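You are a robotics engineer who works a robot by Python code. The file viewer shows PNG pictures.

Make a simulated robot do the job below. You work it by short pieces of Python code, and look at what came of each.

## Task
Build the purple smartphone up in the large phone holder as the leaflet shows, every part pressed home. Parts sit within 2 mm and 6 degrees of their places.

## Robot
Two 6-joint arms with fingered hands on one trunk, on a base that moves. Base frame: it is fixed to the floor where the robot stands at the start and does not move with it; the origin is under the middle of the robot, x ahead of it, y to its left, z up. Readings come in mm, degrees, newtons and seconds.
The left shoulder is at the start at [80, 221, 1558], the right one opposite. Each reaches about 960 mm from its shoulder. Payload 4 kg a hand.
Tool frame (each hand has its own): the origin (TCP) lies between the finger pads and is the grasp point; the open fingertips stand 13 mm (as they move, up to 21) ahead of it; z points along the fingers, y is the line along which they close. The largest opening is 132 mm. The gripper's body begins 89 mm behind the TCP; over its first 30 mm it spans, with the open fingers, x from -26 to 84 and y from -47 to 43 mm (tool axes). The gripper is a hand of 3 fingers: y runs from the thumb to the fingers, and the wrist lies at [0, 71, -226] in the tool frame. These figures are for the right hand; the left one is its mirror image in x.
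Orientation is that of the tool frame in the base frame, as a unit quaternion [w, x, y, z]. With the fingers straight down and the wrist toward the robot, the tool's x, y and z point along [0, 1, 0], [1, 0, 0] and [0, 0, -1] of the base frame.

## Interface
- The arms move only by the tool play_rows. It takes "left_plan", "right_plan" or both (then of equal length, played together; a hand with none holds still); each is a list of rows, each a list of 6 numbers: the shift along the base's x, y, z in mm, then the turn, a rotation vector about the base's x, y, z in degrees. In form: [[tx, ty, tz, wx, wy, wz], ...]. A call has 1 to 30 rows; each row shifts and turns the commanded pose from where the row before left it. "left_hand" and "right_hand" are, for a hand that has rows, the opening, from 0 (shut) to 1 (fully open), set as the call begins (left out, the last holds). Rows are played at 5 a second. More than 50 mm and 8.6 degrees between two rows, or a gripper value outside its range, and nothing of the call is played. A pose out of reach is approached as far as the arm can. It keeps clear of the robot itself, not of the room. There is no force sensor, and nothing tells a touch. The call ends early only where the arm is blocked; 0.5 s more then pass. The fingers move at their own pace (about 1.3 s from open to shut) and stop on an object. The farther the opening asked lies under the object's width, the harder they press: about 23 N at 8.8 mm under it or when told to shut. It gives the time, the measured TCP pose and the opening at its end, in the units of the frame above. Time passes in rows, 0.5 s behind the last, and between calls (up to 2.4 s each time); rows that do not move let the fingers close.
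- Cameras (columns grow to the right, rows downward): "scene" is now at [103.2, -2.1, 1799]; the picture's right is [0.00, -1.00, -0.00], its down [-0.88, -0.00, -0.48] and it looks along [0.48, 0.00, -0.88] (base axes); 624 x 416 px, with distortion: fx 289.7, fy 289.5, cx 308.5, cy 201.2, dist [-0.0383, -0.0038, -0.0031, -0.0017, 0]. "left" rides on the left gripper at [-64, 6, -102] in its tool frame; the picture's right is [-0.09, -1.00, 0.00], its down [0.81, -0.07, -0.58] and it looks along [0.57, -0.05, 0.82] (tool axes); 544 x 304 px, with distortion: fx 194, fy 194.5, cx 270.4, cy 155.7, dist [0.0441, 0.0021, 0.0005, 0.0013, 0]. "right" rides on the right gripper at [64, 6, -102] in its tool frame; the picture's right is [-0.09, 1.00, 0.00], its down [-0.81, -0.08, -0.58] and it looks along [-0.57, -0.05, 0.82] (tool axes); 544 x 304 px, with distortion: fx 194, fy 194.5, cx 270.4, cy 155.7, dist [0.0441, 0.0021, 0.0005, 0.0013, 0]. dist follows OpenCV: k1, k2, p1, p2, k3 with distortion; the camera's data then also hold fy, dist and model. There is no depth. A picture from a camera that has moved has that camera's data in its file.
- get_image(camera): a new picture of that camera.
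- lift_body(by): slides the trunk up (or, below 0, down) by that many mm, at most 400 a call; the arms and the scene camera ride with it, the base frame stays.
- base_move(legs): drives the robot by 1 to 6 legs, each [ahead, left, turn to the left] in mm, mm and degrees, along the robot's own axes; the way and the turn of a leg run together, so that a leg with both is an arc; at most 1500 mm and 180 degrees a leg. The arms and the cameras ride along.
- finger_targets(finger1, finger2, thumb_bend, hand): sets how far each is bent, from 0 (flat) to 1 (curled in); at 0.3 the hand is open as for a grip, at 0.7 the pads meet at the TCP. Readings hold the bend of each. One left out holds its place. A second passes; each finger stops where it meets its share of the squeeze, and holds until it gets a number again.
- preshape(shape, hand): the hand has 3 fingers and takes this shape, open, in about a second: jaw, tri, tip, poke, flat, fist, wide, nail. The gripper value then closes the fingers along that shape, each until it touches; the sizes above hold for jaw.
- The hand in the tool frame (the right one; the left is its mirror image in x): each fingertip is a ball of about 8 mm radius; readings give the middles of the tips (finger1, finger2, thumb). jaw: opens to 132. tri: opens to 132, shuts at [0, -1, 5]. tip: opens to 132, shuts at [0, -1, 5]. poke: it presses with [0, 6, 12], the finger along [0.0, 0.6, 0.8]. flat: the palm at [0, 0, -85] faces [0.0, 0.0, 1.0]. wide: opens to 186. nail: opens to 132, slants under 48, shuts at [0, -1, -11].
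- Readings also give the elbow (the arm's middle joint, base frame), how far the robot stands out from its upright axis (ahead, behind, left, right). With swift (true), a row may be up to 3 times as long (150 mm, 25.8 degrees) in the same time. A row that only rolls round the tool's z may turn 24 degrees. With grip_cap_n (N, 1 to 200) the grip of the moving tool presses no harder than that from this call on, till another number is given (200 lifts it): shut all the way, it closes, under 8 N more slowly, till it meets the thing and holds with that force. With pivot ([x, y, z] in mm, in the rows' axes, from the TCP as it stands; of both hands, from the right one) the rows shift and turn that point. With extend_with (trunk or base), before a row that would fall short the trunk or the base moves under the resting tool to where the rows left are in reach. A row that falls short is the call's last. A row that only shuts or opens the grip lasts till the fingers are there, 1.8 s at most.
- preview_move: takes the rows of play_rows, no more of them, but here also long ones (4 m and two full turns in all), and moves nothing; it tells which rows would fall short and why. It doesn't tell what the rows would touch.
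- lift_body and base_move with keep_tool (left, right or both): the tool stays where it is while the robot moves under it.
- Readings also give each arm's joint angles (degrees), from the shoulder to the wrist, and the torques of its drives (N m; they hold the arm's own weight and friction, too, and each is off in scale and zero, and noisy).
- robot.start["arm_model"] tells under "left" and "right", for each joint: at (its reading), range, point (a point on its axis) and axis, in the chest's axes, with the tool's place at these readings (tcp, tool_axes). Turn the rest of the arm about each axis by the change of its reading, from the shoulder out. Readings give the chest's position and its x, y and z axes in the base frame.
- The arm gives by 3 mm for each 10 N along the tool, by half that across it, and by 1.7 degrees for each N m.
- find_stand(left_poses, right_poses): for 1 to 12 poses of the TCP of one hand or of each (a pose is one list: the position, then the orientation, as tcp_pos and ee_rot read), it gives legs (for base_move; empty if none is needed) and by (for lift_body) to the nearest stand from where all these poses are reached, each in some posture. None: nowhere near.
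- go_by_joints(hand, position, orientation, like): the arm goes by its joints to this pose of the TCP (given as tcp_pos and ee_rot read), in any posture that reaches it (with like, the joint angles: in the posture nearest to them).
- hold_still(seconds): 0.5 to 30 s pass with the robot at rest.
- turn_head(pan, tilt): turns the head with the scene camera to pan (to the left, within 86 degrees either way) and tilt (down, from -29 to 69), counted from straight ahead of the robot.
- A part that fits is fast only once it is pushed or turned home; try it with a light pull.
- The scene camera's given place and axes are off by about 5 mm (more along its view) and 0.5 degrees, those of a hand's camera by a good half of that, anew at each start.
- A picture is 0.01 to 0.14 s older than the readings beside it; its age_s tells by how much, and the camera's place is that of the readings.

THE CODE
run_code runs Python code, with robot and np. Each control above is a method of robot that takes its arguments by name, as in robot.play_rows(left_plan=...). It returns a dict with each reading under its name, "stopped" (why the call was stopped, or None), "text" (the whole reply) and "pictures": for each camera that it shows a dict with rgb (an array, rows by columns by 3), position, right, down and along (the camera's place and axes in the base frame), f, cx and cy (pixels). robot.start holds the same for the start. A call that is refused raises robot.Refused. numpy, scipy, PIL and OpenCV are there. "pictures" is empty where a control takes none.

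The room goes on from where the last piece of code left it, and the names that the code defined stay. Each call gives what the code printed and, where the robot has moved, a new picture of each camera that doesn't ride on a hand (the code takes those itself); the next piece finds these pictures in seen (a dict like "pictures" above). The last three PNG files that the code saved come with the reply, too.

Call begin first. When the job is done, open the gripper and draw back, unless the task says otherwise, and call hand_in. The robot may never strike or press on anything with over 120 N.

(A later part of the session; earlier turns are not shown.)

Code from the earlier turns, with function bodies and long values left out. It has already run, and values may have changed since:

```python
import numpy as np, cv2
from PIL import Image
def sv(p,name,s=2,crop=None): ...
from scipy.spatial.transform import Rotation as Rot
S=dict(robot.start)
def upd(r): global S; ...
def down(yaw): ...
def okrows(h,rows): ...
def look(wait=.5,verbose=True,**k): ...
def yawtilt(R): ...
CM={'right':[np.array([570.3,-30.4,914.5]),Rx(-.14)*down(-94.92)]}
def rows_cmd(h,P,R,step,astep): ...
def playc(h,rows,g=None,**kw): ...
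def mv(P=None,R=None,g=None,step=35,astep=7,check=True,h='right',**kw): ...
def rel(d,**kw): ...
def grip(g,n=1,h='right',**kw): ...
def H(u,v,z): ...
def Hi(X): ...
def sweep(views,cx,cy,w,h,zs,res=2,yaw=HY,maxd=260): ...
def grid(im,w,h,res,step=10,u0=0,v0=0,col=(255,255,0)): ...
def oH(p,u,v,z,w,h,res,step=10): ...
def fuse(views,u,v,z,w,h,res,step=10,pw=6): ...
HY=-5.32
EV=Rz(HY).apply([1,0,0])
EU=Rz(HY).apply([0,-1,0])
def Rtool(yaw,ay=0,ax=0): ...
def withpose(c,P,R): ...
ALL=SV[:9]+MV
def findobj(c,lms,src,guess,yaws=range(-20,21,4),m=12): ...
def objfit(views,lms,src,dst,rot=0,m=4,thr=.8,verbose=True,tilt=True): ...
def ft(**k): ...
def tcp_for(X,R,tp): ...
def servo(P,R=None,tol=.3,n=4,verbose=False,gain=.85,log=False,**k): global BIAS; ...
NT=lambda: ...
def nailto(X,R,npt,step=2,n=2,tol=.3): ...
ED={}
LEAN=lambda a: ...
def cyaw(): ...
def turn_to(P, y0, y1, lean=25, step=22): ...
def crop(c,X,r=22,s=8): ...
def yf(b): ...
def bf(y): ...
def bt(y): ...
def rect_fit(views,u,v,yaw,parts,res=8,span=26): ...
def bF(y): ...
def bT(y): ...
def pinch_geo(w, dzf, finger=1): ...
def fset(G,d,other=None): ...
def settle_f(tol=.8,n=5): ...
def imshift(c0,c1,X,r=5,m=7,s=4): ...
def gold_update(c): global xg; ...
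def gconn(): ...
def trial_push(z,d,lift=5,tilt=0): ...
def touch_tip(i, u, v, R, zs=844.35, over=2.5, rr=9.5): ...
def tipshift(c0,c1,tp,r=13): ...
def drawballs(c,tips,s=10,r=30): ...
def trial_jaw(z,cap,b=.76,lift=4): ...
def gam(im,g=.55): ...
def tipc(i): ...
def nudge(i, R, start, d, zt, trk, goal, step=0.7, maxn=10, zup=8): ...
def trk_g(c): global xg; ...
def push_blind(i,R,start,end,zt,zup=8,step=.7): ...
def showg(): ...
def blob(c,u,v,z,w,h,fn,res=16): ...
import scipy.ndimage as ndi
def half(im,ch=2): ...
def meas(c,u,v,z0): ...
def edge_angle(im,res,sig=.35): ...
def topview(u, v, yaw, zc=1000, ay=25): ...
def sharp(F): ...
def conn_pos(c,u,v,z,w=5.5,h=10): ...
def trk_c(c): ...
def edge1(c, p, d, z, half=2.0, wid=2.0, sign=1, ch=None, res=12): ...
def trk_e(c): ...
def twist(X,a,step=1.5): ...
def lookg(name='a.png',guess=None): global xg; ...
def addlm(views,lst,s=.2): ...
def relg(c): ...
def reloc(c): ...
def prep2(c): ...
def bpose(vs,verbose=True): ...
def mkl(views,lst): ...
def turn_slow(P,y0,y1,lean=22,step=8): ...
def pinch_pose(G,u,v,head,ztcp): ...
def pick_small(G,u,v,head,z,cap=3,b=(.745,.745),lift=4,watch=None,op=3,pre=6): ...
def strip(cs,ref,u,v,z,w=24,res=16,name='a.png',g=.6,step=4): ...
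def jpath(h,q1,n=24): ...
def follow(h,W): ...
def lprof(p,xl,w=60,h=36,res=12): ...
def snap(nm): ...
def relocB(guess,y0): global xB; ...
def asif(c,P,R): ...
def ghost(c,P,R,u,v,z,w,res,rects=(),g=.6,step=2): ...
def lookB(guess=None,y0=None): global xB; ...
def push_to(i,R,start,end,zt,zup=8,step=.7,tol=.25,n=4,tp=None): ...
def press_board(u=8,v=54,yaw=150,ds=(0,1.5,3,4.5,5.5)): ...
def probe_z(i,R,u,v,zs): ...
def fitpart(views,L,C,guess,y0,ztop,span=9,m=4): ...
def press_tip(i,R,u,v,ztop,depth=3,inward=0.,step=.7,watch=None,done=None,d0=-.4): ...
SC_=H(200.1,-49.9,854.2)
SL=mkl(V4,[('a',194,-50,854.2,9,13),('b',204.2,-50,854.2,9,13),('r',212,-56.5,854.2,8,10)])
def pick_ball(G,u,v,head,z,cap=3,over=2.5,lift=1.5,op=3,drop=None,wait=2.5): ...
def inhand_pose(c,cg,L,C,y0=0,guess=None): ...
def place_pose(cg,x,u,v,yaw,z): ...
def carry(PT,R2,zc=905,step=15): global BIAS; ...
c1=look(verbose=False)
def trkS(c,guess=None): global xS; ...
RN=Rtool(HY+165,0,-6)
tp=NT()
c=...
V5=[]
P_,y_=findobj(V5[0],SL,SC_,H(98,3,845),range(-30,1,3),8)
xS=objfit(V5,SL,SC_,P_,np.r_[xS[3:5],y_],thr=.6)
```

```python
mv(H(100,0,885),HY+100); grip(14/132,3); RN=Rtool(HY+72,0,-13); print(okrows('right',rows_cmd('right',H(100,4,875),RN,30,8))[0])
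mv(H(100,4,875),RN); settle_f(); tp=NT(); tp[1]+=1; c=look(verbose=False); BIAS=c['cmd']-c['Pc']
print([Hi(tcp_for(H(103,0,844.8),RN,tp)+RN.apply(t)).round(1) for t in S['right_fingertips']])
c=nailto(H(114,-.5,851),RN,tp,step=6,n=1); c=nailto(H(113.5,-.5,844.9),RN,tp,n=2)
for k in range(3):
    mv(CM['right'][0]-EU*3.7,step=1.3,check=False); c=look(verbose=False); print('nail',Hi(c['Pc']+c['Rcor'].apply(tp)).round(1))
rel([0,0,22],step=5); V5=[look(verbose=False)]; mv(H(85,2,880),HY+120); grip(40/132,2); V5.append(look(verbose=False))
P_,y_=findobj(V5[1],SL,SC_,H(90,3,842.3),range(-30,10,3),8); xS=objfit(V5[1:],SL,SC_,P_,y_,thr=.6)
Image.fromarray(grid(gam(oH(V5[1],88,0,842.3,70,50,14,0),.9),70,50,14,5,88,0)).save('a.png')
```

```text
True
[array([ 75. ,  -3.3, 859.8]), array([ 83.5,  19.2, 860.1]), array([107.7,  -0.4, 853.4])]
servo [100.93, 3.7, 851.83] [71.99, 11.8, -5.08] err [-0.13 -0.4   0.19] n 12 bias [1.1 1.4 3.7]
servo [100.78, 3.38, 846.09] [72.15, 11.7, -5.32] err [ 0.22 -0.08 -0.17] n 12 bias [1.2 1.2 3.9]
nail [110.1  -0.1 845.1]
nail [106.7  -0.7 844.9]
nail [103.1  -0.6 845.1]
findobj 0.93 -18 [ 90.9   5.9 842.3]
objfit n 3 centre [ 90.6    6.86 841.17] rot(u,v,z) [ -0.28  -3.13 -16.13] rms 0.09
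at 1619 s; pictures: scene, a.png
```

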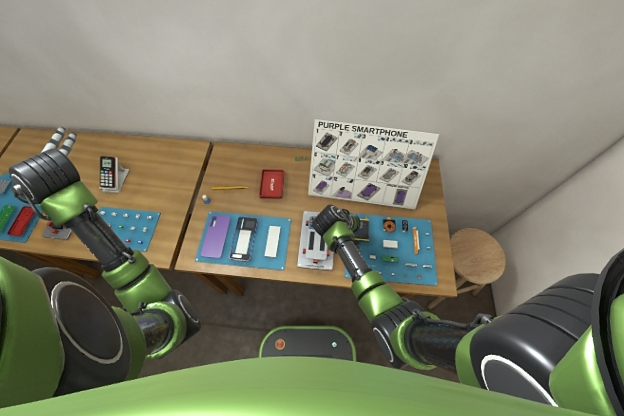

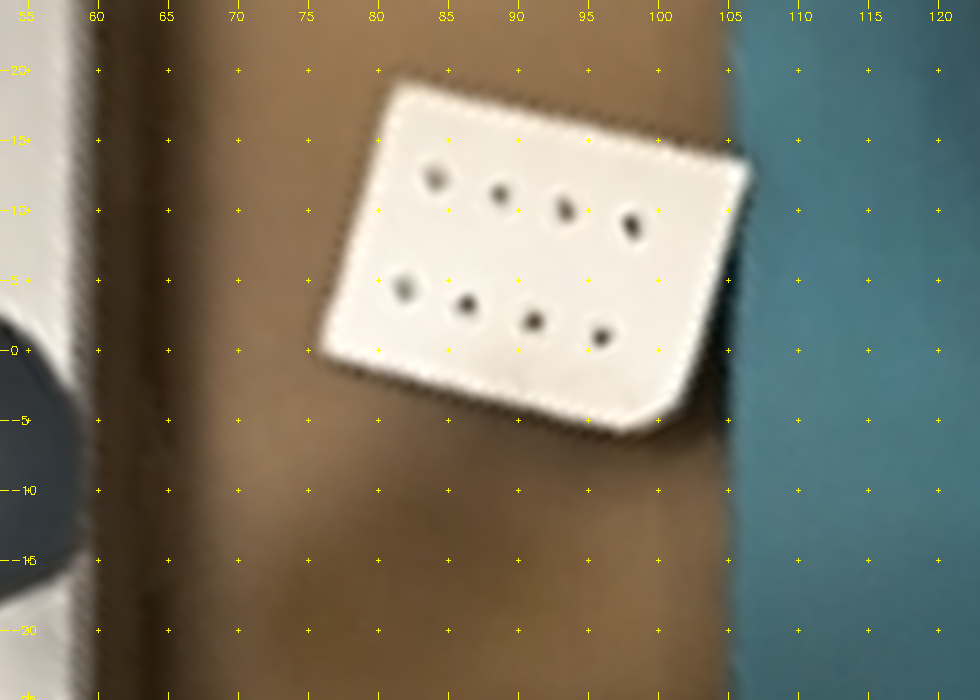

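```python
for u,v,z,y in [(88,4,868,163),(88,4,868,80)]:
    mv(H(u,v,z),HY+y); V5.append(look(verbose=False))
xS=objfit(V5[1:],SL,SC_,xS[:3],xS[3:],thr=.6); T_=Rot.from_rotvec(np.radians(xS[3:]))
print([Hi(xS[:3]+T_.apply(EU*a+EV*b-[0,0,1.85])).round(1) for a,b in((-13.5,-10),(-13.5,10),(13.5,10),(13.5,-10))])
print('table',sweep(V5+ALL,*H(85,40,0)[:2],25,25,np.arange(838,844,.2),res=2))
Image.fromarray(np.hstack([gam(crop(c,xS[:3],34,8),.9) for c in V5[1:]])).save('a.png')
```

```text
objfit n 9 centre [ 91.16   5.4  844.19] rot(u,v,z) [ -0.72  -6.76 -17.15] rms 0.09
[array([ 75.6,  -0.3, 840.7]), array([ 81.5,  18.9, 840.8]), array([107.1,  10.9, 844. ]), array([101.2,  -8.2, 843.9])]
table (np.float64(841.8000000000009), 9, 0.26)
at 1625 s; pictures: scene, a.png
```

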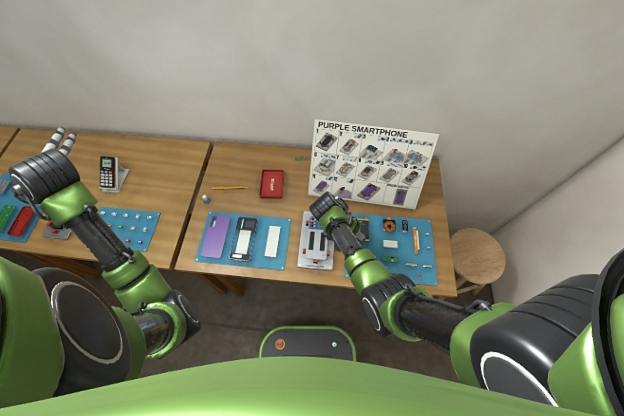

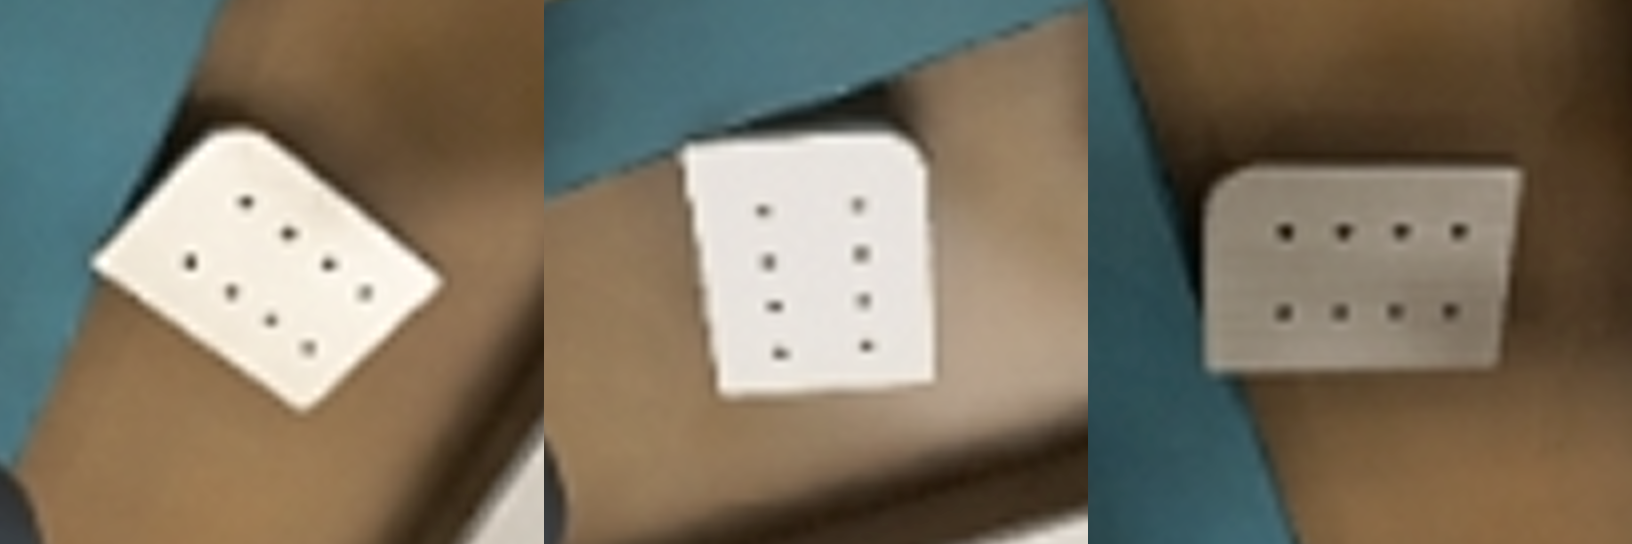

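```python
mv(H(85,0,895),HY+170); playc('right',[[0.]*6],grip_cap_n=200); ft(finger1=0,finger2=0,thumb_bend=.66); settle_f(); settle_f(); print(S['right_fingertips'])
TZ=840.6; R=down(HY+170); tp=np.array([0,S['right_fingertips'][2][1]-3.5,14.])
mv(tcp_for(H(72.5,4,865),R,tp)+BIAS,R); c=look(verbose=False); BIAS=c['cmd']-c['Pc']
c=nailto(H(72.0,4,848),R,tp,step=6,n=1); c=nailto(H(72.0,4,TZ+.5),R,tp,n=2)
for k in range(3):
    mv(CM['right'][0]+EU*4,step=1.3,check=False); c=look(verbose=False); print('nail',Hi(c['Pc']+c['Rcor'].apply(tp)).round(1)); trkS(c,xS[:3]+EU*3)
Image.fromarray(grid(gam(oH(c,98,0,845,70,50,14,0),.9),70,50,14,5,98,0)).save('a.png')
```

```text
bend [0.41, 0.41, 0.65] tips [[12.0, 57.9, -0.7], [-11.7, 56.6, -3.0], [-0.1, -16.1, 3.9]] gap 59.2
[[11.9, 103.5, -12.7], [-11.8, 103.7, -13.2], [-0.1, -16.1, 3.9]]
servo [68.75, -15.2, 862.06] [170.52, 0.31, 0.0] err [-0.08  0.17 -0.06] n 18 bias [1.4 1.7 3.5]
servo [68.97, -15.19, 854.77] [170.28, -0.11, -0.12] err [-0.07  0.38  0.33] n 18 bias [1.8 2.1 3.2]
nail [ 75.9   3.7 840.5]
findobj 0.53 -8.152000913548534 [ 95.2   3.7 844.2]
objfit n 2 centre [ 94.38   4.41 843.16] rot(u,v,z) [-1.21 -7.99 -7.85] rms 0.01
nail [ 80.2   4.1 840.4]
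findobj 0.43 1.1540459555897584 [103.2  11.8 843.2]
no match
nail [ 84.    4.1 840.6]
findobj 0.4 1.1540459555897584 [101.9   3.8 843.2]
objfit n 1 centre [100.92   4.01 843.27] rot(u,v,z) [-1.23 -8.02  0.94] rms 0.0
at 1647 s; pictures: scene, a.png
```

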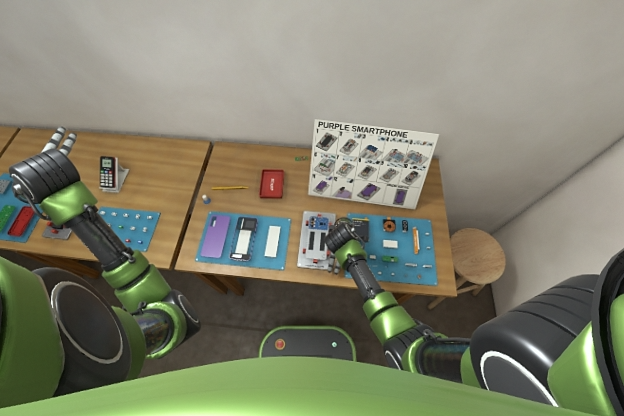

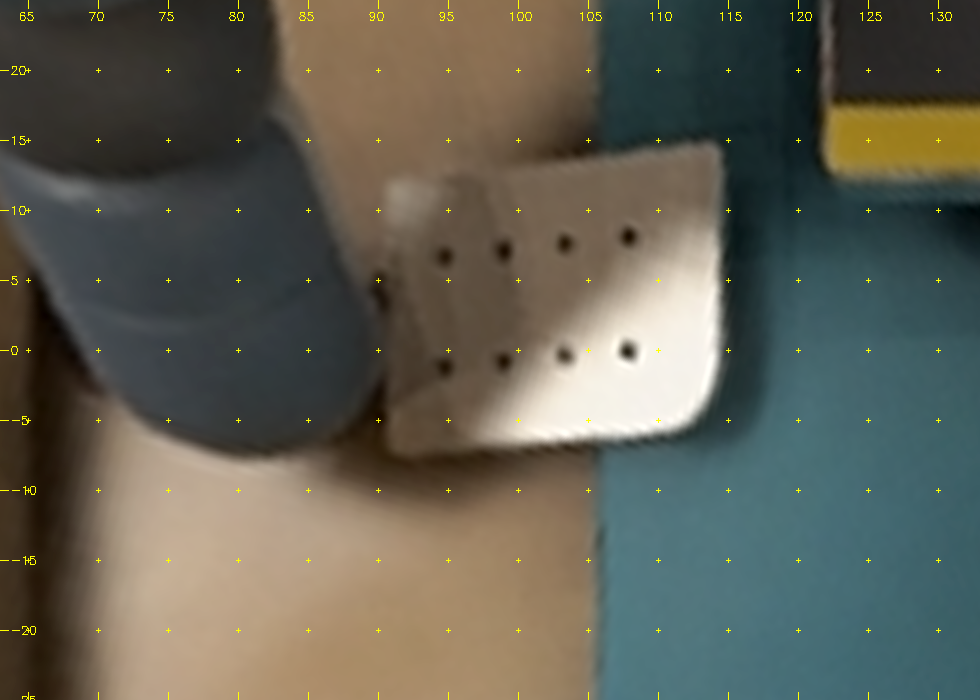

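```python
mv(CM['right'][0]-EU*2,check=False); rel([0,0,14],step=5,check=False)
xS=np.r_[H(102,3.5,845.5),-12*EV]
tpb=np.array([0,S['right_fingertips'][2][1],14.])
c=nailto(H(97.5,23,850),R,tpb,step=10,n=1); trkS(c); c=nailto(H(98.0,22.5,TZ+.8),R,tpb,n=2)
for k in range(4):
    mv(CM['right'][0]-EV*6,step=1.5,check=False); c=look(verbose=False); print('ball',Hi(c['Pc']+c['Rcor'].apply(tpb)).round(1)); trkS(c,xS[:3]-EV*(3 if k==0 else 6))
Image.fromarray(grid(gam(oH(c,102,-15,845,70,50,14,0),.9),70,50,14,5,102,-15)).save('a.png')
```

```text
servo [94.4, 6.41, 863.73] [170.15, 0.39, -0.05] err [-0.17 -0.13  0.27] n 20 bias [2.  2.1 3. ]
findobj 0.85 0.0 [107.2   3.3 845.5]
objfit n 1 centre [106.68   3.4  845.6 ] rot(u,v,z) [  0.   -11.99  -0.07] rms 0.0
servo [94.93, 5.8, 855.42] [170.15, -0.07, 0.22] err [-0.05 -0.12 -0.02] n 20 bias [1.9 1.8 3.4]
ball [ 97.8  16.6 841.2]
findobj 0.61 -0.06768609346903709 [102.9  -0.1 845.6]
objfit n 3 centre [101.56   0.31 844.15] rot(u,v,z) [ -0.47 -13.39   0.95] rms 0.03
ball [ 98.6  10.8 841.6]
findobj 0.65 0.9494258660100172 [103.1  -5.9 844.1]
objfit n 3 centre [102.26  -5.47 844.02] rot(u,v,z) [ -0.43 -13.67   2.03] rms 0.01
ball [ 98.8   4.3 841.6]
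findobj 0.67 2.029176436696737 [103.  -12.2 844. ]
objfit n 3 centre [101.84 -12.08 843.47] rot(u,v,z) [ -0.18 -13.62   0.79] rms 0.04
ball [ 98.3  -1.6 841.2]
findobj 0.69 0.7918800240136878 [102.1 -18.1 843.5]
objfit n 3 centre [101.07 -17.77 842.98] rot(u,v,z) [  0.08 -13.15   0.71] rms 0.05
at 1663 s; pictures: scene, a.png
```

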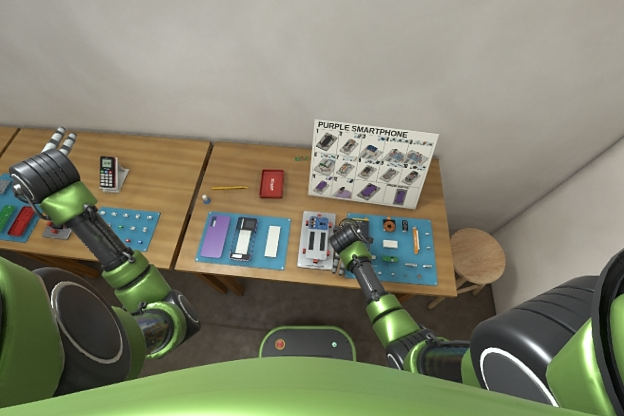

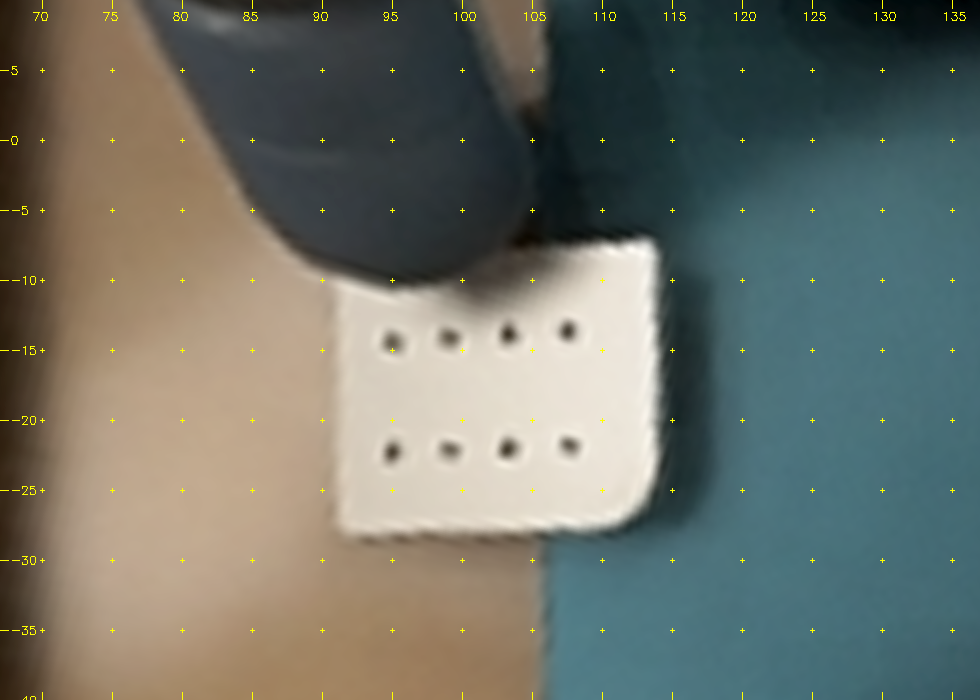

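```python
mv(CM['right'][0]+EV*3,check=False); rel([0,0,12],step=5,check=False)
c=nailto(H(80.5,-18,850),R,tp,step=10,n=1); c=nailto(H(81,-18,TZ+.5),R,tp,n=2)
for k in range(3):
    mv(CM['right'][0]+EU*3,step=1.,check=False); c=look(verbose=False); print('nail',Hi(c['Pc']+c['Rcor'].apply(tp)).round(1))
mv(CM['right'][0]-EU*5,step=1.,check=False); rel([0,0,14],step=4,check=False); mv(H(95,-40,872)+BIAS); c=look(verbose=False); mv(H(100,-42,872)+BIAS,HY+120); c2=look(verbose=False)
P_,y_=findobj(c,SL,SC_,H(108,-18,846.2),range(-12,13,3),8); xS=objfit([c,c2],SL,SC_,P_,y_,thr=.6)
Image.fromarray(grid(gam(oH(c,105,-18,846.2,70,50,14,0),.9),70,50,14,5,105,-18)).save('a.png')
```

```text
servo [77.02, -37.07, 864.02] [170.29, 0.41, -0.11] err [-0.24 -0.06 -0.02] n 20 bias [2.1 2.6 3.3]
servo [77.86, -37.11, 854.91] [170.17, 0.07, 0.14] err [-0.17  0.28  0.19] n 20 bias [1.8 2.4 3.1]
nail [ 83.9 -17.7 840.5]
nail [ 87.8 -17.7 840.4]
nail [ 90.3 -17.7 840.5]
findobj 0.36 6 [114.6 -25.4 846.2]
no match
at 1682 s; pictures: scene, a.png
```

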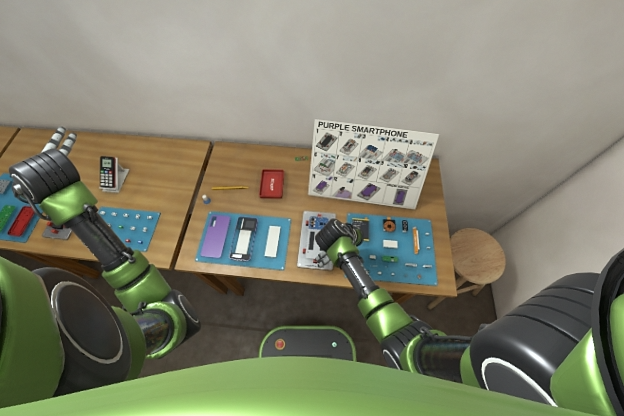

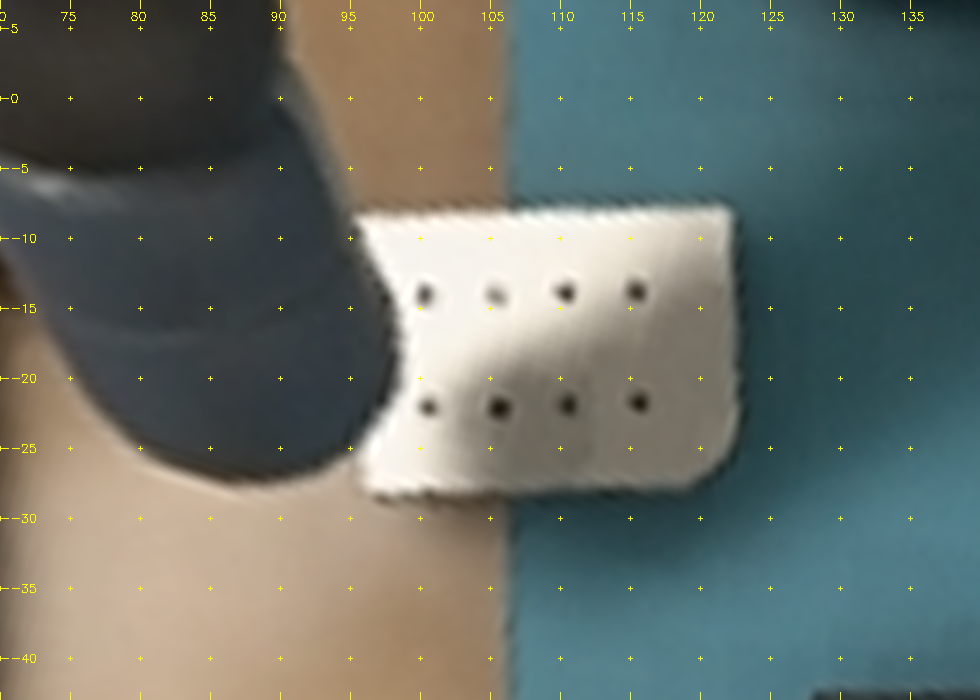

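```python
DOTS=[(a,b) for a in(-8.45,-3.45,1.55,6.5) for b in(-4,4)]
def shield_dots(c,u,v,z,yaw=0,m=4,verbose=True):
    res=8; w=44; g=np.log(oH(c,u,v,z,w,w,res,0).astype(np.float32).mean(2)+8); r=cv2.GaussianBlur(g,(0,0),1.3*res)-cv2.GaussianBlur(g,(0,0),.45*res); r=np.minimum(r,.35); best=(-9,)
    for y in np.arange(yaw-14,yaw+14.1,2):
        cs_,sn=np.cos(np.radians(y)),np.sin(np.radians(y)); D=np.array([(a*cs_-b*sn,a*sn+b*cs_) for a,b in DOTS]); acc=0
        for a,b in D: i0=int(round((w/2-b-m)*res)); j0=int(round((w/2+a-m)*res)); acc=acc+r[i0:i0+2*m*res,j0:j0+2*m*res]
        i,j=np.unravel_index(acc.argmax(),acc.shape)
        if acc[i,j]>best[0]: best=(acc[i,j],y,j/res-m,m-i/res,D)
    s,y,du,dv,D=best; A=[];B=[]
    for (a,b),d0 in zip(D,DOTS):
        i0=int(round((w/2-b-dv)*res)); j0=int(round((w/2+a+du)*res)); p=r[i0-10:i0+11,j0-10:j0+11]
        if p.max()<.06: continue
        q=np.maximum(p-.5*p.max(),0); ci,cj=ndi.center_of_mass(q)
        if np.hypot(ci-10,cj-10)<7: A.append(d0); B.append(((j0-10+cj+.5)/res-w/2+u,w/2-(i0-10+ci+.5)/res+v))
    if len(A)<3: print('dots lost',round(s,2)); return None
    A=np.array(A)@[1,1j]; B=np.array(B)@[1,1j]; k=((B-B.mean())*np.conj(A-A.mean())).sum()/(np.abs(A-A.mean())**2).sum(); cc=B.mean()-k/abs(k)*A.mean()
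    out=np.array([cc.real,cc.imag,np.degrees(np.angle(k))])
    if verbose: print('shield',out.round(2),'n',len(A),'scale',round(abs(k),3))
    return out
sp=shield_dots(c,109,-18,846.2); shield_dots(c2,109,-18,846.2)
mv(H(130,-18,915),HY+120); upd(robot.preshape(shape='nail',hand='right')); grip(40/132,3)
turn_to(H(150,0,925),120,-90,lean=28); RG=Rtool(HY-90,0,-5.5); mv(H(113,-18,875),RG); c=look(verbose=False); BIAS=c['cmd']-c['Pc']; print(BIAS,S['right_fingertips'],c['nfid'])
sp=shield_dots(c,109,-18,846.2); sv(c,'a.png',2)
```

```text
shield [109.03 -17.99   1.37] n 8 scale 1.002
dots lost 0.56
right t 1690.3 [ 603.9 -187.3  921.9] rv [ 19.8 -21.8 -91.8] gap 40.1 J [6.3, -13.8, 0.0, 95.5, 45.7, -65.9, 64.1] chestz 1584.7
[1.86401613 2.97280443 3.61431153] [[11.5, 27.2, -11.2], [-12.4, 27.7, -10.8], [0.5, -29.0, -11.8]] 15
shield [109.01 -17.96   1.31] n 8 scale 1.0
at 1692 s; pictures: scene, a.png
```

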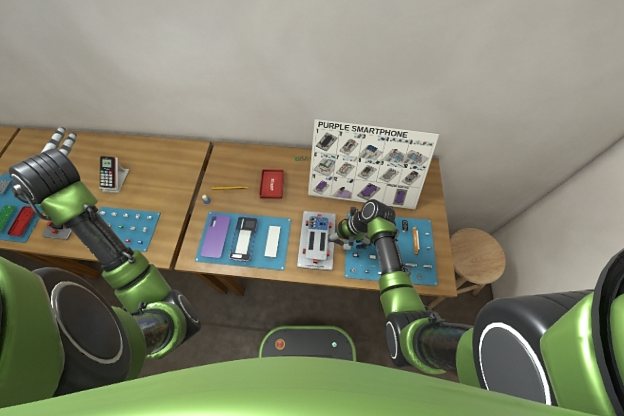

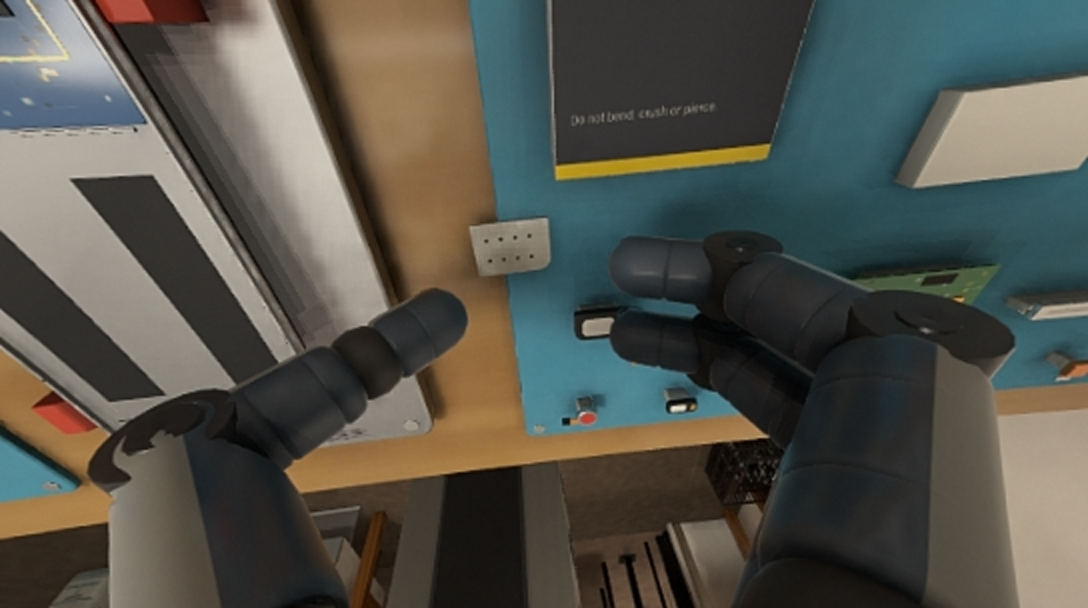

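```python
tp=NT(); c=nailto(H(89,-18,851),RG,tp,step=8,n=1); c=nailto(H(89.5,-18,843.8),RG,tp,n=2)
for k in range(8):
    mv(CM['right'][0]+EU*(2.5 if k==0 else 1.3),step=1.,check=False); c=look(verbose=False); print('nail',Hi(c['Pc']+c['Rcor'].apply(tp)).round(1),end=' '); s_=shield_dots(c,sp[0],sp[1],846.2)
    if s_ is not None: sp=s_
    if sp[0]>112: break
mv(CM['right'][0]-EU*2,check=False); grip(31/132,2); c=look(verbose=False); sp=shield_dots(c,sp[0],sp[1],846.2); sv(c,'a.png',2)
```

```text
servo [116.3, -18.43, 852.06] [-90.09, -5.51, 0.66] err [ 0.4  -0.31 -0.41] n 10 bias [2.8 3.2 3.1]
servo [117.39, -18.83, 844.31] [-90.08, -5.67, 0.43] err [0.85 0.24 0.14] n 9 bias [2.5 3.2 3.5]
nail [ 91.8 -18.9 843.6] shield [108.99 -17.93   1.49] n 8 scale 1.0
nail [ 93.2 -19.2 843.2] shield [108.94 -17.96   1.04] n 8 scale 1.0
nail [ 94.1 -18.6 843.5] shield [109.27 -18.     1.61] n 8 scale 1.001
nail [ 95.8 -19.5 843. ] shield [109.33 -18.36  -1.1 ] n 8 scale 0.988
nail [ 96.5 -18.6 843. ] shield [109.23 -18.49  -1.26] n 8 scale 0.997
nail [ 98.  -18.8 843.4] shield [110.12 -18.76  -1.73] n 8 scale 0.992
nail [ 98.8 -18.9 843.3] shield [110.7  -19.26  -3.49] n 8 scale 0.983
nail [100.6 -19.  843.8] shield [112.61 -19.43  -2.66] n 8 scale 0.99
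shield [115.88 -19.71  -3.37] n 8 scale 1.017
at 1712 s; pictures: scene, a.png
```

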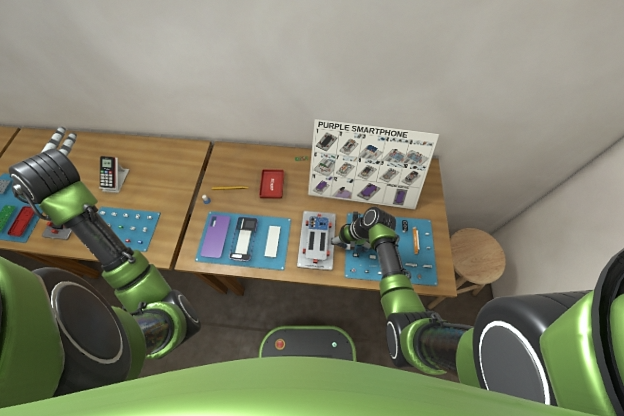

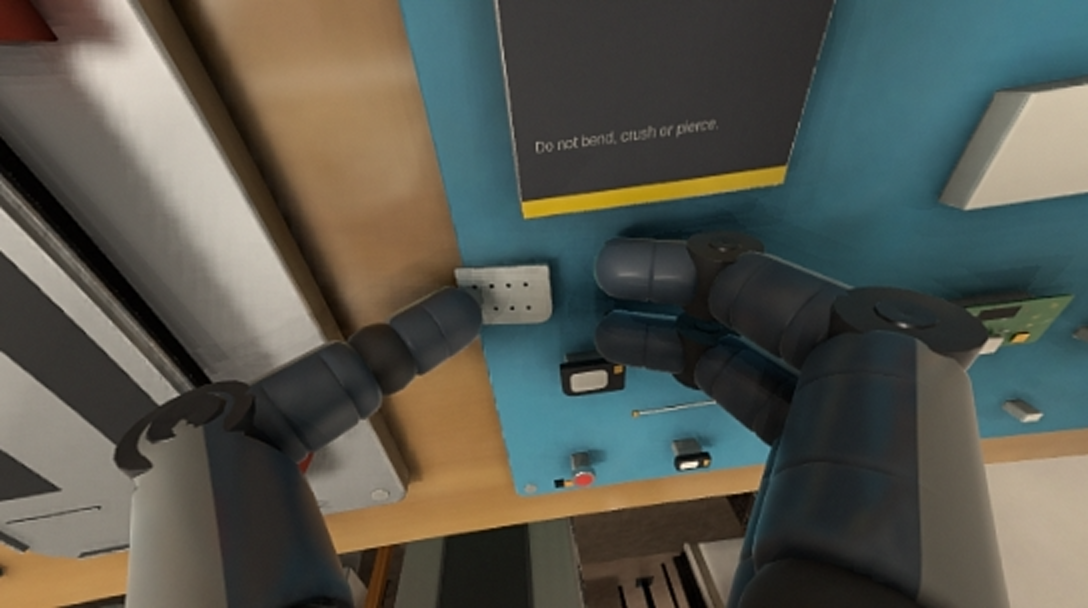

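```python
mv(CM['right'][0]-EU*6,step=1.5,check=False); c=look(verbose=False); sp=shield_dots(c,sp[0],sp[1],846.2); print(S['right_fingertips'])
def NF2(): return np.array([0,np.mean(np.array(S['right_fingertips'])[:2,1])-5.0,-2.0])
tf=NF2(); print('F nail',Hi(c['Pc']+c['Rcor'].apply(tf)).round(1),'T nail',Hi(c['Pc']+c['Rcor'].apply(NT())).round(1))
c=nailto(H(sp[0]+13.5+4,sp[1]+.3,844.8),RG,tf,n=2); print('T nail',Hi(c['Pc']+c['Rcor'].apply(NT())).round(1))
for k in range(10):
    mv(CM['right'][0]-EU*(2 if k==0 else 1.1),step=1.,check=False); c=look(verbose=False); print('nail',Hi(c['Pc']+c['Rcor'].apply(tf)).round(1),end=' '); s_=shield_dots(c,sp[0],sp[1],846.2)
    if s_ is not None: sp=s_
    if sp[0]<113.6: break
sv(c,'a.png',2)
```

```text
shield [116.48 -18.55  -0.3 ] n 8 scale 1.0
[[11.6, 23.9, -11.7], [-11.8, 23.7, -10.5], [-0.8, -24.8, -12.5]]
F nail [138.3 -19.1 847.7] T nail [ 96.4 -19.1 843.5]
servo [114.83, -18.48, 840.84] [-90.04, -5.35, 0.87] err [ 0.17 -0.64  0.16] n 8 bias [3.4 2.1 3.3]
T nail [ 91.4 -18.5 840.6]
nail [131.8 -18.8 844.2] shield [116.48 -18.51   0.02] n 8 scale 1.002
nail [130.7 -18.1 844.7] shield [116.51 -18.54   0.06] n 8 scale 1.001
nail [129.7 -17.7 844.9] shield [116.37 -18.52   0.2 ] n 8 scale 1.0
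nail [129.  -17.9 844.5] shield [116.35 -18.53   0.22] n 8 scale 1.001
nail [127.5 -18.1 844.6] shield [115.39 -18.81   0.56] n 8 scale 1.001
nail [127.2 -18.2 844.8] shield [114.61 -18.95   0.83] n 8 scale 1.001
nail [125.4 -17.5 844.6] shield [113.04 -18.36   0.93] n 8 scale 1.001
at 1726 s; pictures: scene, a.png
```

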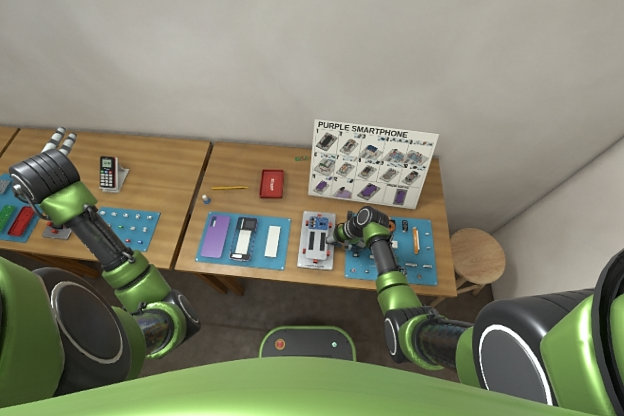

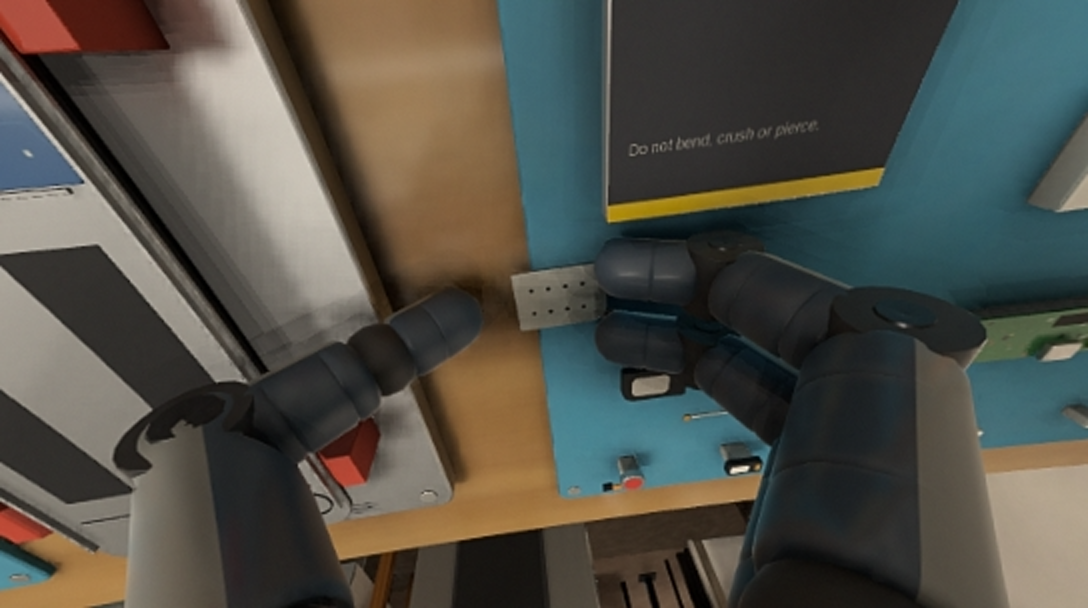

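```python
RG=Rtool(HY-90+.9,0,-6.5); P=H(115.2,-18.3,841.3)
mv(CM['right'][0]+EU*3+[0,0,1.0],check=False); mv(P+BIAS+[0,0,.6],RG,step=2,check=False); c=servo(P,RG,n=2,tol=.3); ca=c
grip(25/132,2,grip_cap_n=30); c1=look(verbose=False); shield_dots(c1,113,-18.4,846.2)
grip(9/132,3,grip_cap_n=5); upd(robot.hold_still(seconds=2.5)); cb=look(verbose=False); print(S['right_finger_gap'],S['right_fingertips'],Hi(cb['Pc']).round(2)); shield_dots(cb,113,-18.4,846.2)
rel([0,0,3],step=1.5,check=False); cs=[look(verbose=False)]
def wiggle(n=4,a=1.5):
    playc('right',[[0,0,a,0,0,0],[0,0,a,0,0,0],[0,0,-a,0,0,0],[0,0,-a,0,0,0]]*n)
for k in range(2): wiggle(); cs.append(look(verbose=False))
for k in cs: shield_dots(withpose(k,cb['Pc'],cb['Rcor']),113,-18.4,846.2)
print(S['right_finger_gap']); strip([cb]+cs,cb,114,-18,846.2,40,10,g=.8,step=5)
```

```text
servo [115.59, -18.79, 841.81] [-88.73, -6.78, 0.37] err [ 0.53  0.35 -0.51] n 9 bias [2.6 2.8 3.5]
shield [115.59 -18.11   0.4 ] n 8 scale 1.002
8.8 [[11.8, 13.1, -11.3], [-12.1, 12.9, -10.3], [-0.5, -13.2, -12.0]] [115.62 -18.88 841.95]
shield [114.82 -18.01   0.5 ] n 7 scale 1.013
shield [114.69 -16.2    2.87] n 7 scale 0.984
shield [114.77 -16.43   2.25] n 7 scale 0.994
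shield [114.62 -16.22   2.78] n 7 scale 0.983
8.8
at 1747 s; pictures: scene, a.png
```

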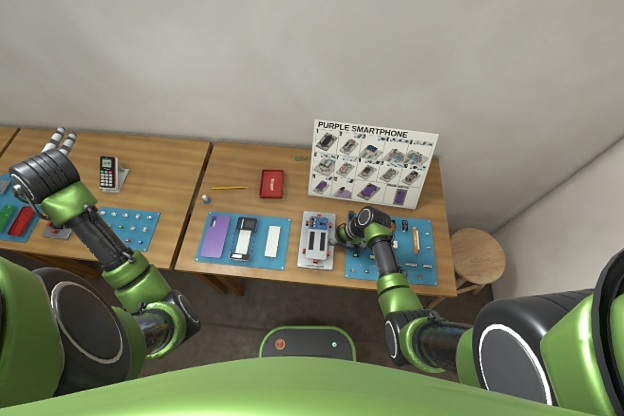

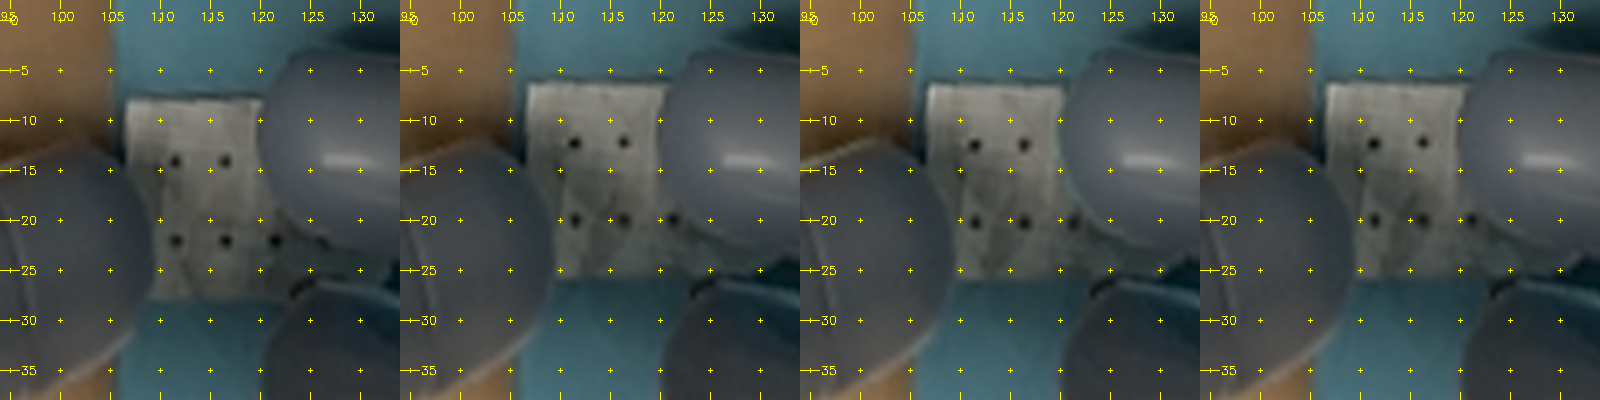

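```python
rel([0,0,4],check=False); grip(40/132,3,grip_cap_n=200); c=look(verbose=False); sp=shield_dots(c,120,-18,846.2,m=2)
RG=Rtool(HY-90,0,-2); tp=NT(); c=nailto(H(sp[0]-13.5-6,sp[1],845.0),RG,tp,n=1)
for k in range(6):
    mv(CM['right'][0]+EU*3.2,step=1.1,check=False); c=look(verbose=False); X=Hi(c['Pc']+c['Rcor'].apply(tp)); print('nail',X.round(1),end=' '); s_=shield_dots(c,max(sp[0],X[0]+14.5),sp[1],846.2,yaw=sp[2],m=2)
    if s_ is not None: sp=s_
mv(CM['right'][0]-EU*4,check=False); c=look(verbose=False); sp=shield_dots(c,sp[0],sp[1],846.2,m=2); sv(c,'a.png',2)
```

```text
shield [120.17 -18.11   0.36] n 8 scale 0.999
servo [128.14, -17.96, 843.64] [-89.77, -1.86, 0.81] err [-0.14  0.13  0.31] n 8 bias [2.6 2.6 3.6]
nail [104.1 -18.2 845.2] shield [120.17 -18.09   0.32] n 8 scale 1.0
nail [107.9 -18.8 844.4] shield [120.73 -18.24   0.63] n 8 scale 1.006
nail [110.6 -18.7 844.5] shield [123.03 -18.27   0.34] n 8 scale 1.003
nail [114.7 -18.2 844.7] shield [126.95 -18.17   0.08] n 8 scale 1.002
nail [118.  -18.3 845.1] shield [130.25 -18.3   -0.07] n 8 scale 1.0
nail [121.  -18.5 845.1] shield [133.36 -18.43  -0.07] n 8 scale 0.993
shield [133.34 -18.49   0.35] n 8 scale 0.998
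at 1763 s; pictures: scene, a.png
```

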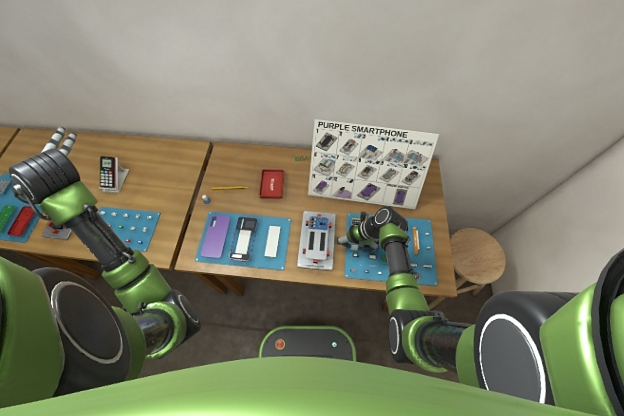

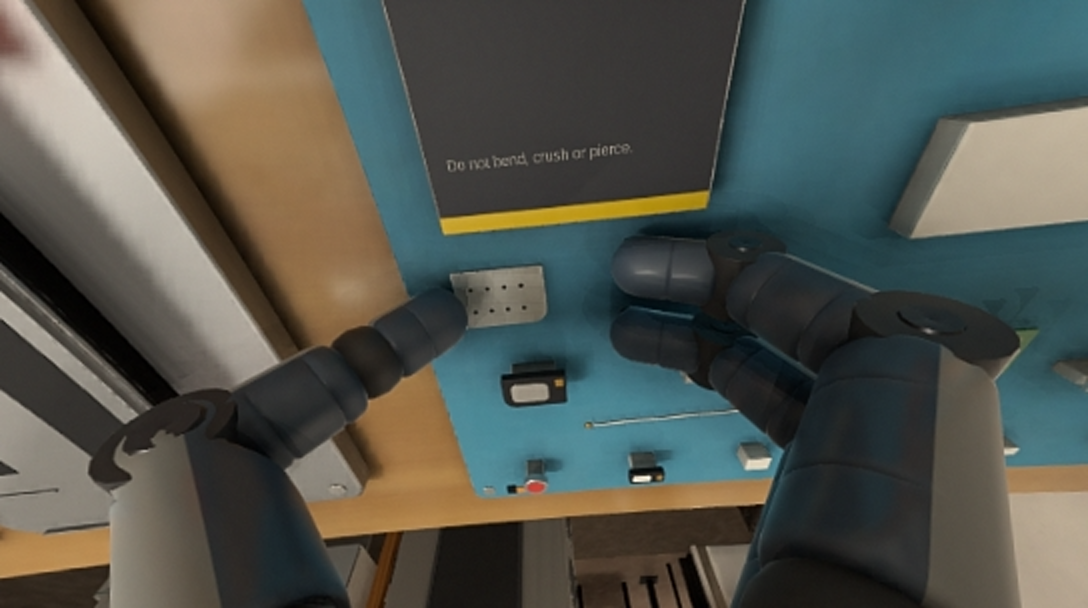

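```python
def nail_try(sp,z=842.0,gap=8,cap=5,tilt=0,cy=-2.3,op=24):
    R=Rtool(HY-90+sp[2],0,tilt); P=tcp_for(H(sp[0],sp[1]+.3,z),R,[0,cy,0]); P[2]=z
    mv(np.r_[CM['right'][0][:2],z+6+BIAS[2]],check=False); mv(P+BIAS+[0,0,6],R,check=False); grip(op/132,2,grip_cap_n=200); mv(P+BIAS+[0,0,1.5],R,step=2,check=False); servo(P+[0,0,1.5],R,n=2)
    mv(P+BIAS,R,step=1,check=False); ca=look(verbose=False); print('down',Hi(ca['Pc']).round(2),Hi(P).round(2))
    grip(gap/132,3,grip_cap_n=cap); upd(robot.hold_still(seconds=2)); cb=look(verbose=False); print(S['right_finger_gap'],S['right_fingertips'],Hi(cb['Pc']).round(2)); s=shield_dots(cb,sp[0],sp[1],846.2,m=2)
    rel([0,0,3.5],step=1.8,check=False); cs=[look(verbose=False)]
    for k in range(2): wiggle(); cs.append(look(verbose=False))
    for k in cs: shield_dots(withpose(k,cb['Pc'],cb['Rcor']),sp[0],sp[1],846.2,m=2)
    print(S['right_finger_gap']); strip([ca,cb]+cs,cb,sp[0],sp[1],846.2,40,8,g=.8,step=5); return [ca,cb]+cs
T8=nail_try(sp)
```

```text
servo [135.35, -18.36, 843.85] [-89.58, 0.14, -0.15] err [ 0.15 -0.31 -0.35] n 8 bias [3.1 3.6 3.3]
down [135.78 -17.85 842.1 ] [135.64 -18.18 842.  ]
16.9 [[12.0, 15.0, -11.7], [-12.0, 16.3, -11.1], [-0.1, -17.2, -11.8]] [135.81 -17.93 842.13]
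shield [133.82 -18.6    2.2 ] n 8 scale 1.008
shield [133.81 -18.51   1.79] n 8 scale 1.003
shield [133.94 -18.32   2.03] n 8 scale 0.999
shield [133.94 -18.39   2.89] n 8 scale 1.006
16.1
at 1784 s; pictures: scene, a.png
```

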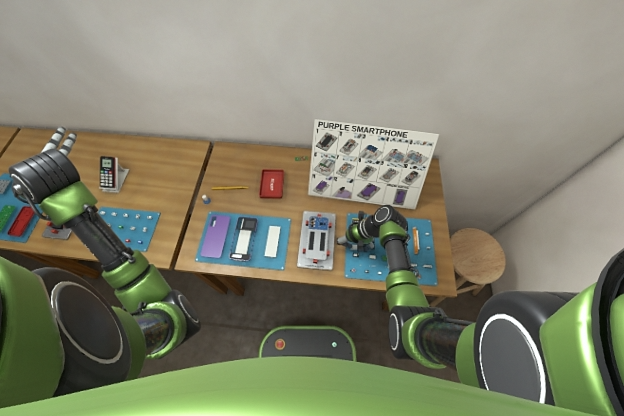

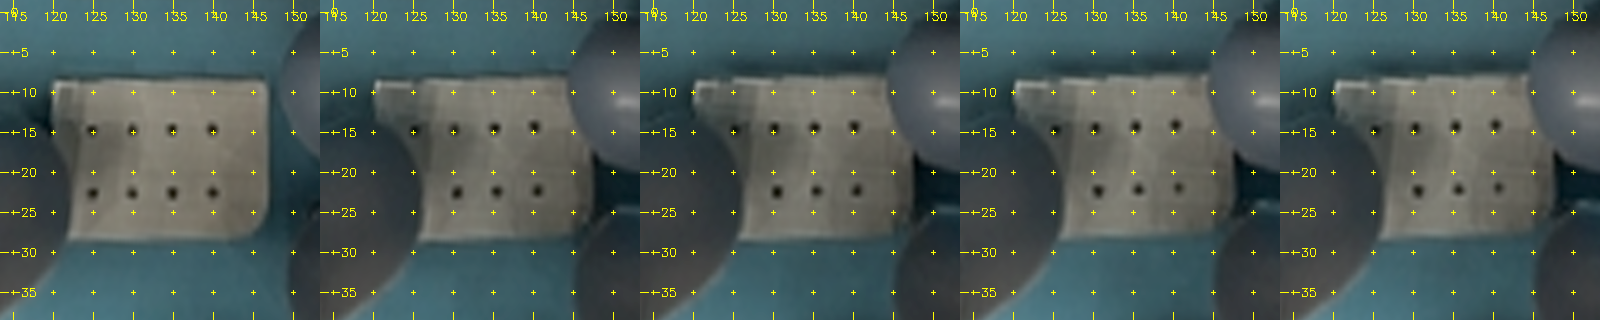

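```python
cg=T8[1]; s_=shield_dots(withpose(T8[-1],cg['Pc'],cg['Rcor']),133.9,-18.4,846.2,m=2)
def xof(s,z=0): return np.r_[H(s[0],s[1],z),0,0,s[2]]
PT,R2=place_pose(cg,xof(s_),14.7,52.5,0,867.0); print(Hi(PT),yawtilt(R2)-[HY,0,0],okrows('right',rows_cmd('right',PT,R2,30,8))[0])
mv(np.r_[CM['right'][0][:2],880],step=12); mv(H(70,-10,882),step=20); mv(PT+[0,0,12]+[1.5,2,3],R2,step=20,astep=3); c=look(verbose=False); BIAS=c['cmd']-c['Pc']
s_=shield_dots(withpose(c,cg['Pc'],cg['Rcor']),133.9,-18.4,846.2,m=2); print(S['right_finger_gap'],BIAS)
if s_ is not None:
    PT,R2=place_pose(cg,xof(s_),14.7,52.5,0,867.0)
    mv(PT+BIAS+[0,0,2.5],R2,step=4,check=False); c0=servo(PT+[0,0,2],R2,n=2); mv(PT+BIAS,R2,step=1,check=False); c1=look(verbose=False); print(Hi(c1['Pc']).round(2)); shield_dots(c1,14.7,52.5,870.9,m=2)
    grip(25/132,2,grip_cap_n=30); c2=look(verbose=False); shield_dots(c2,14.7,52.5,869.9,m=3)
    Image.fromarray(np.hstack([ghost(c,c['Pc'],c['Rcor'],14,52,z,44,16,[(14.7,52.5,27,20)],g=.9,step=5) for c,z in ((c1,870.9),(c2,869.9))])).save('a.png')
else: sv(c,'a.png',2)
```

```text
shield [133.95 -18.33   2.3 ] n 8 scale 1.0
[ 16.57343527  52.83040817 867.        ] [-90.22089675   0.           0.        ] True
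shield [132.38 -16.67   6.72] n 5 scale 1.008
7.9 [2.80802727 2.43852988 3.90749555]
servo [18.63, 50.48, 869.2] [-94.36, 0.15, 0.23] err [ 0.43  0.64 -0.2 ] n 19 bias [2.8 3.1 3.5]
[ 18.1   51.15 867.05]
shield [17.03 54.29  2.03] n 6 scale 0.999
shield [17.54 53.62 -1.52] n 7 scale 0.98
at 1795 s; pictures: scene, a.png
```

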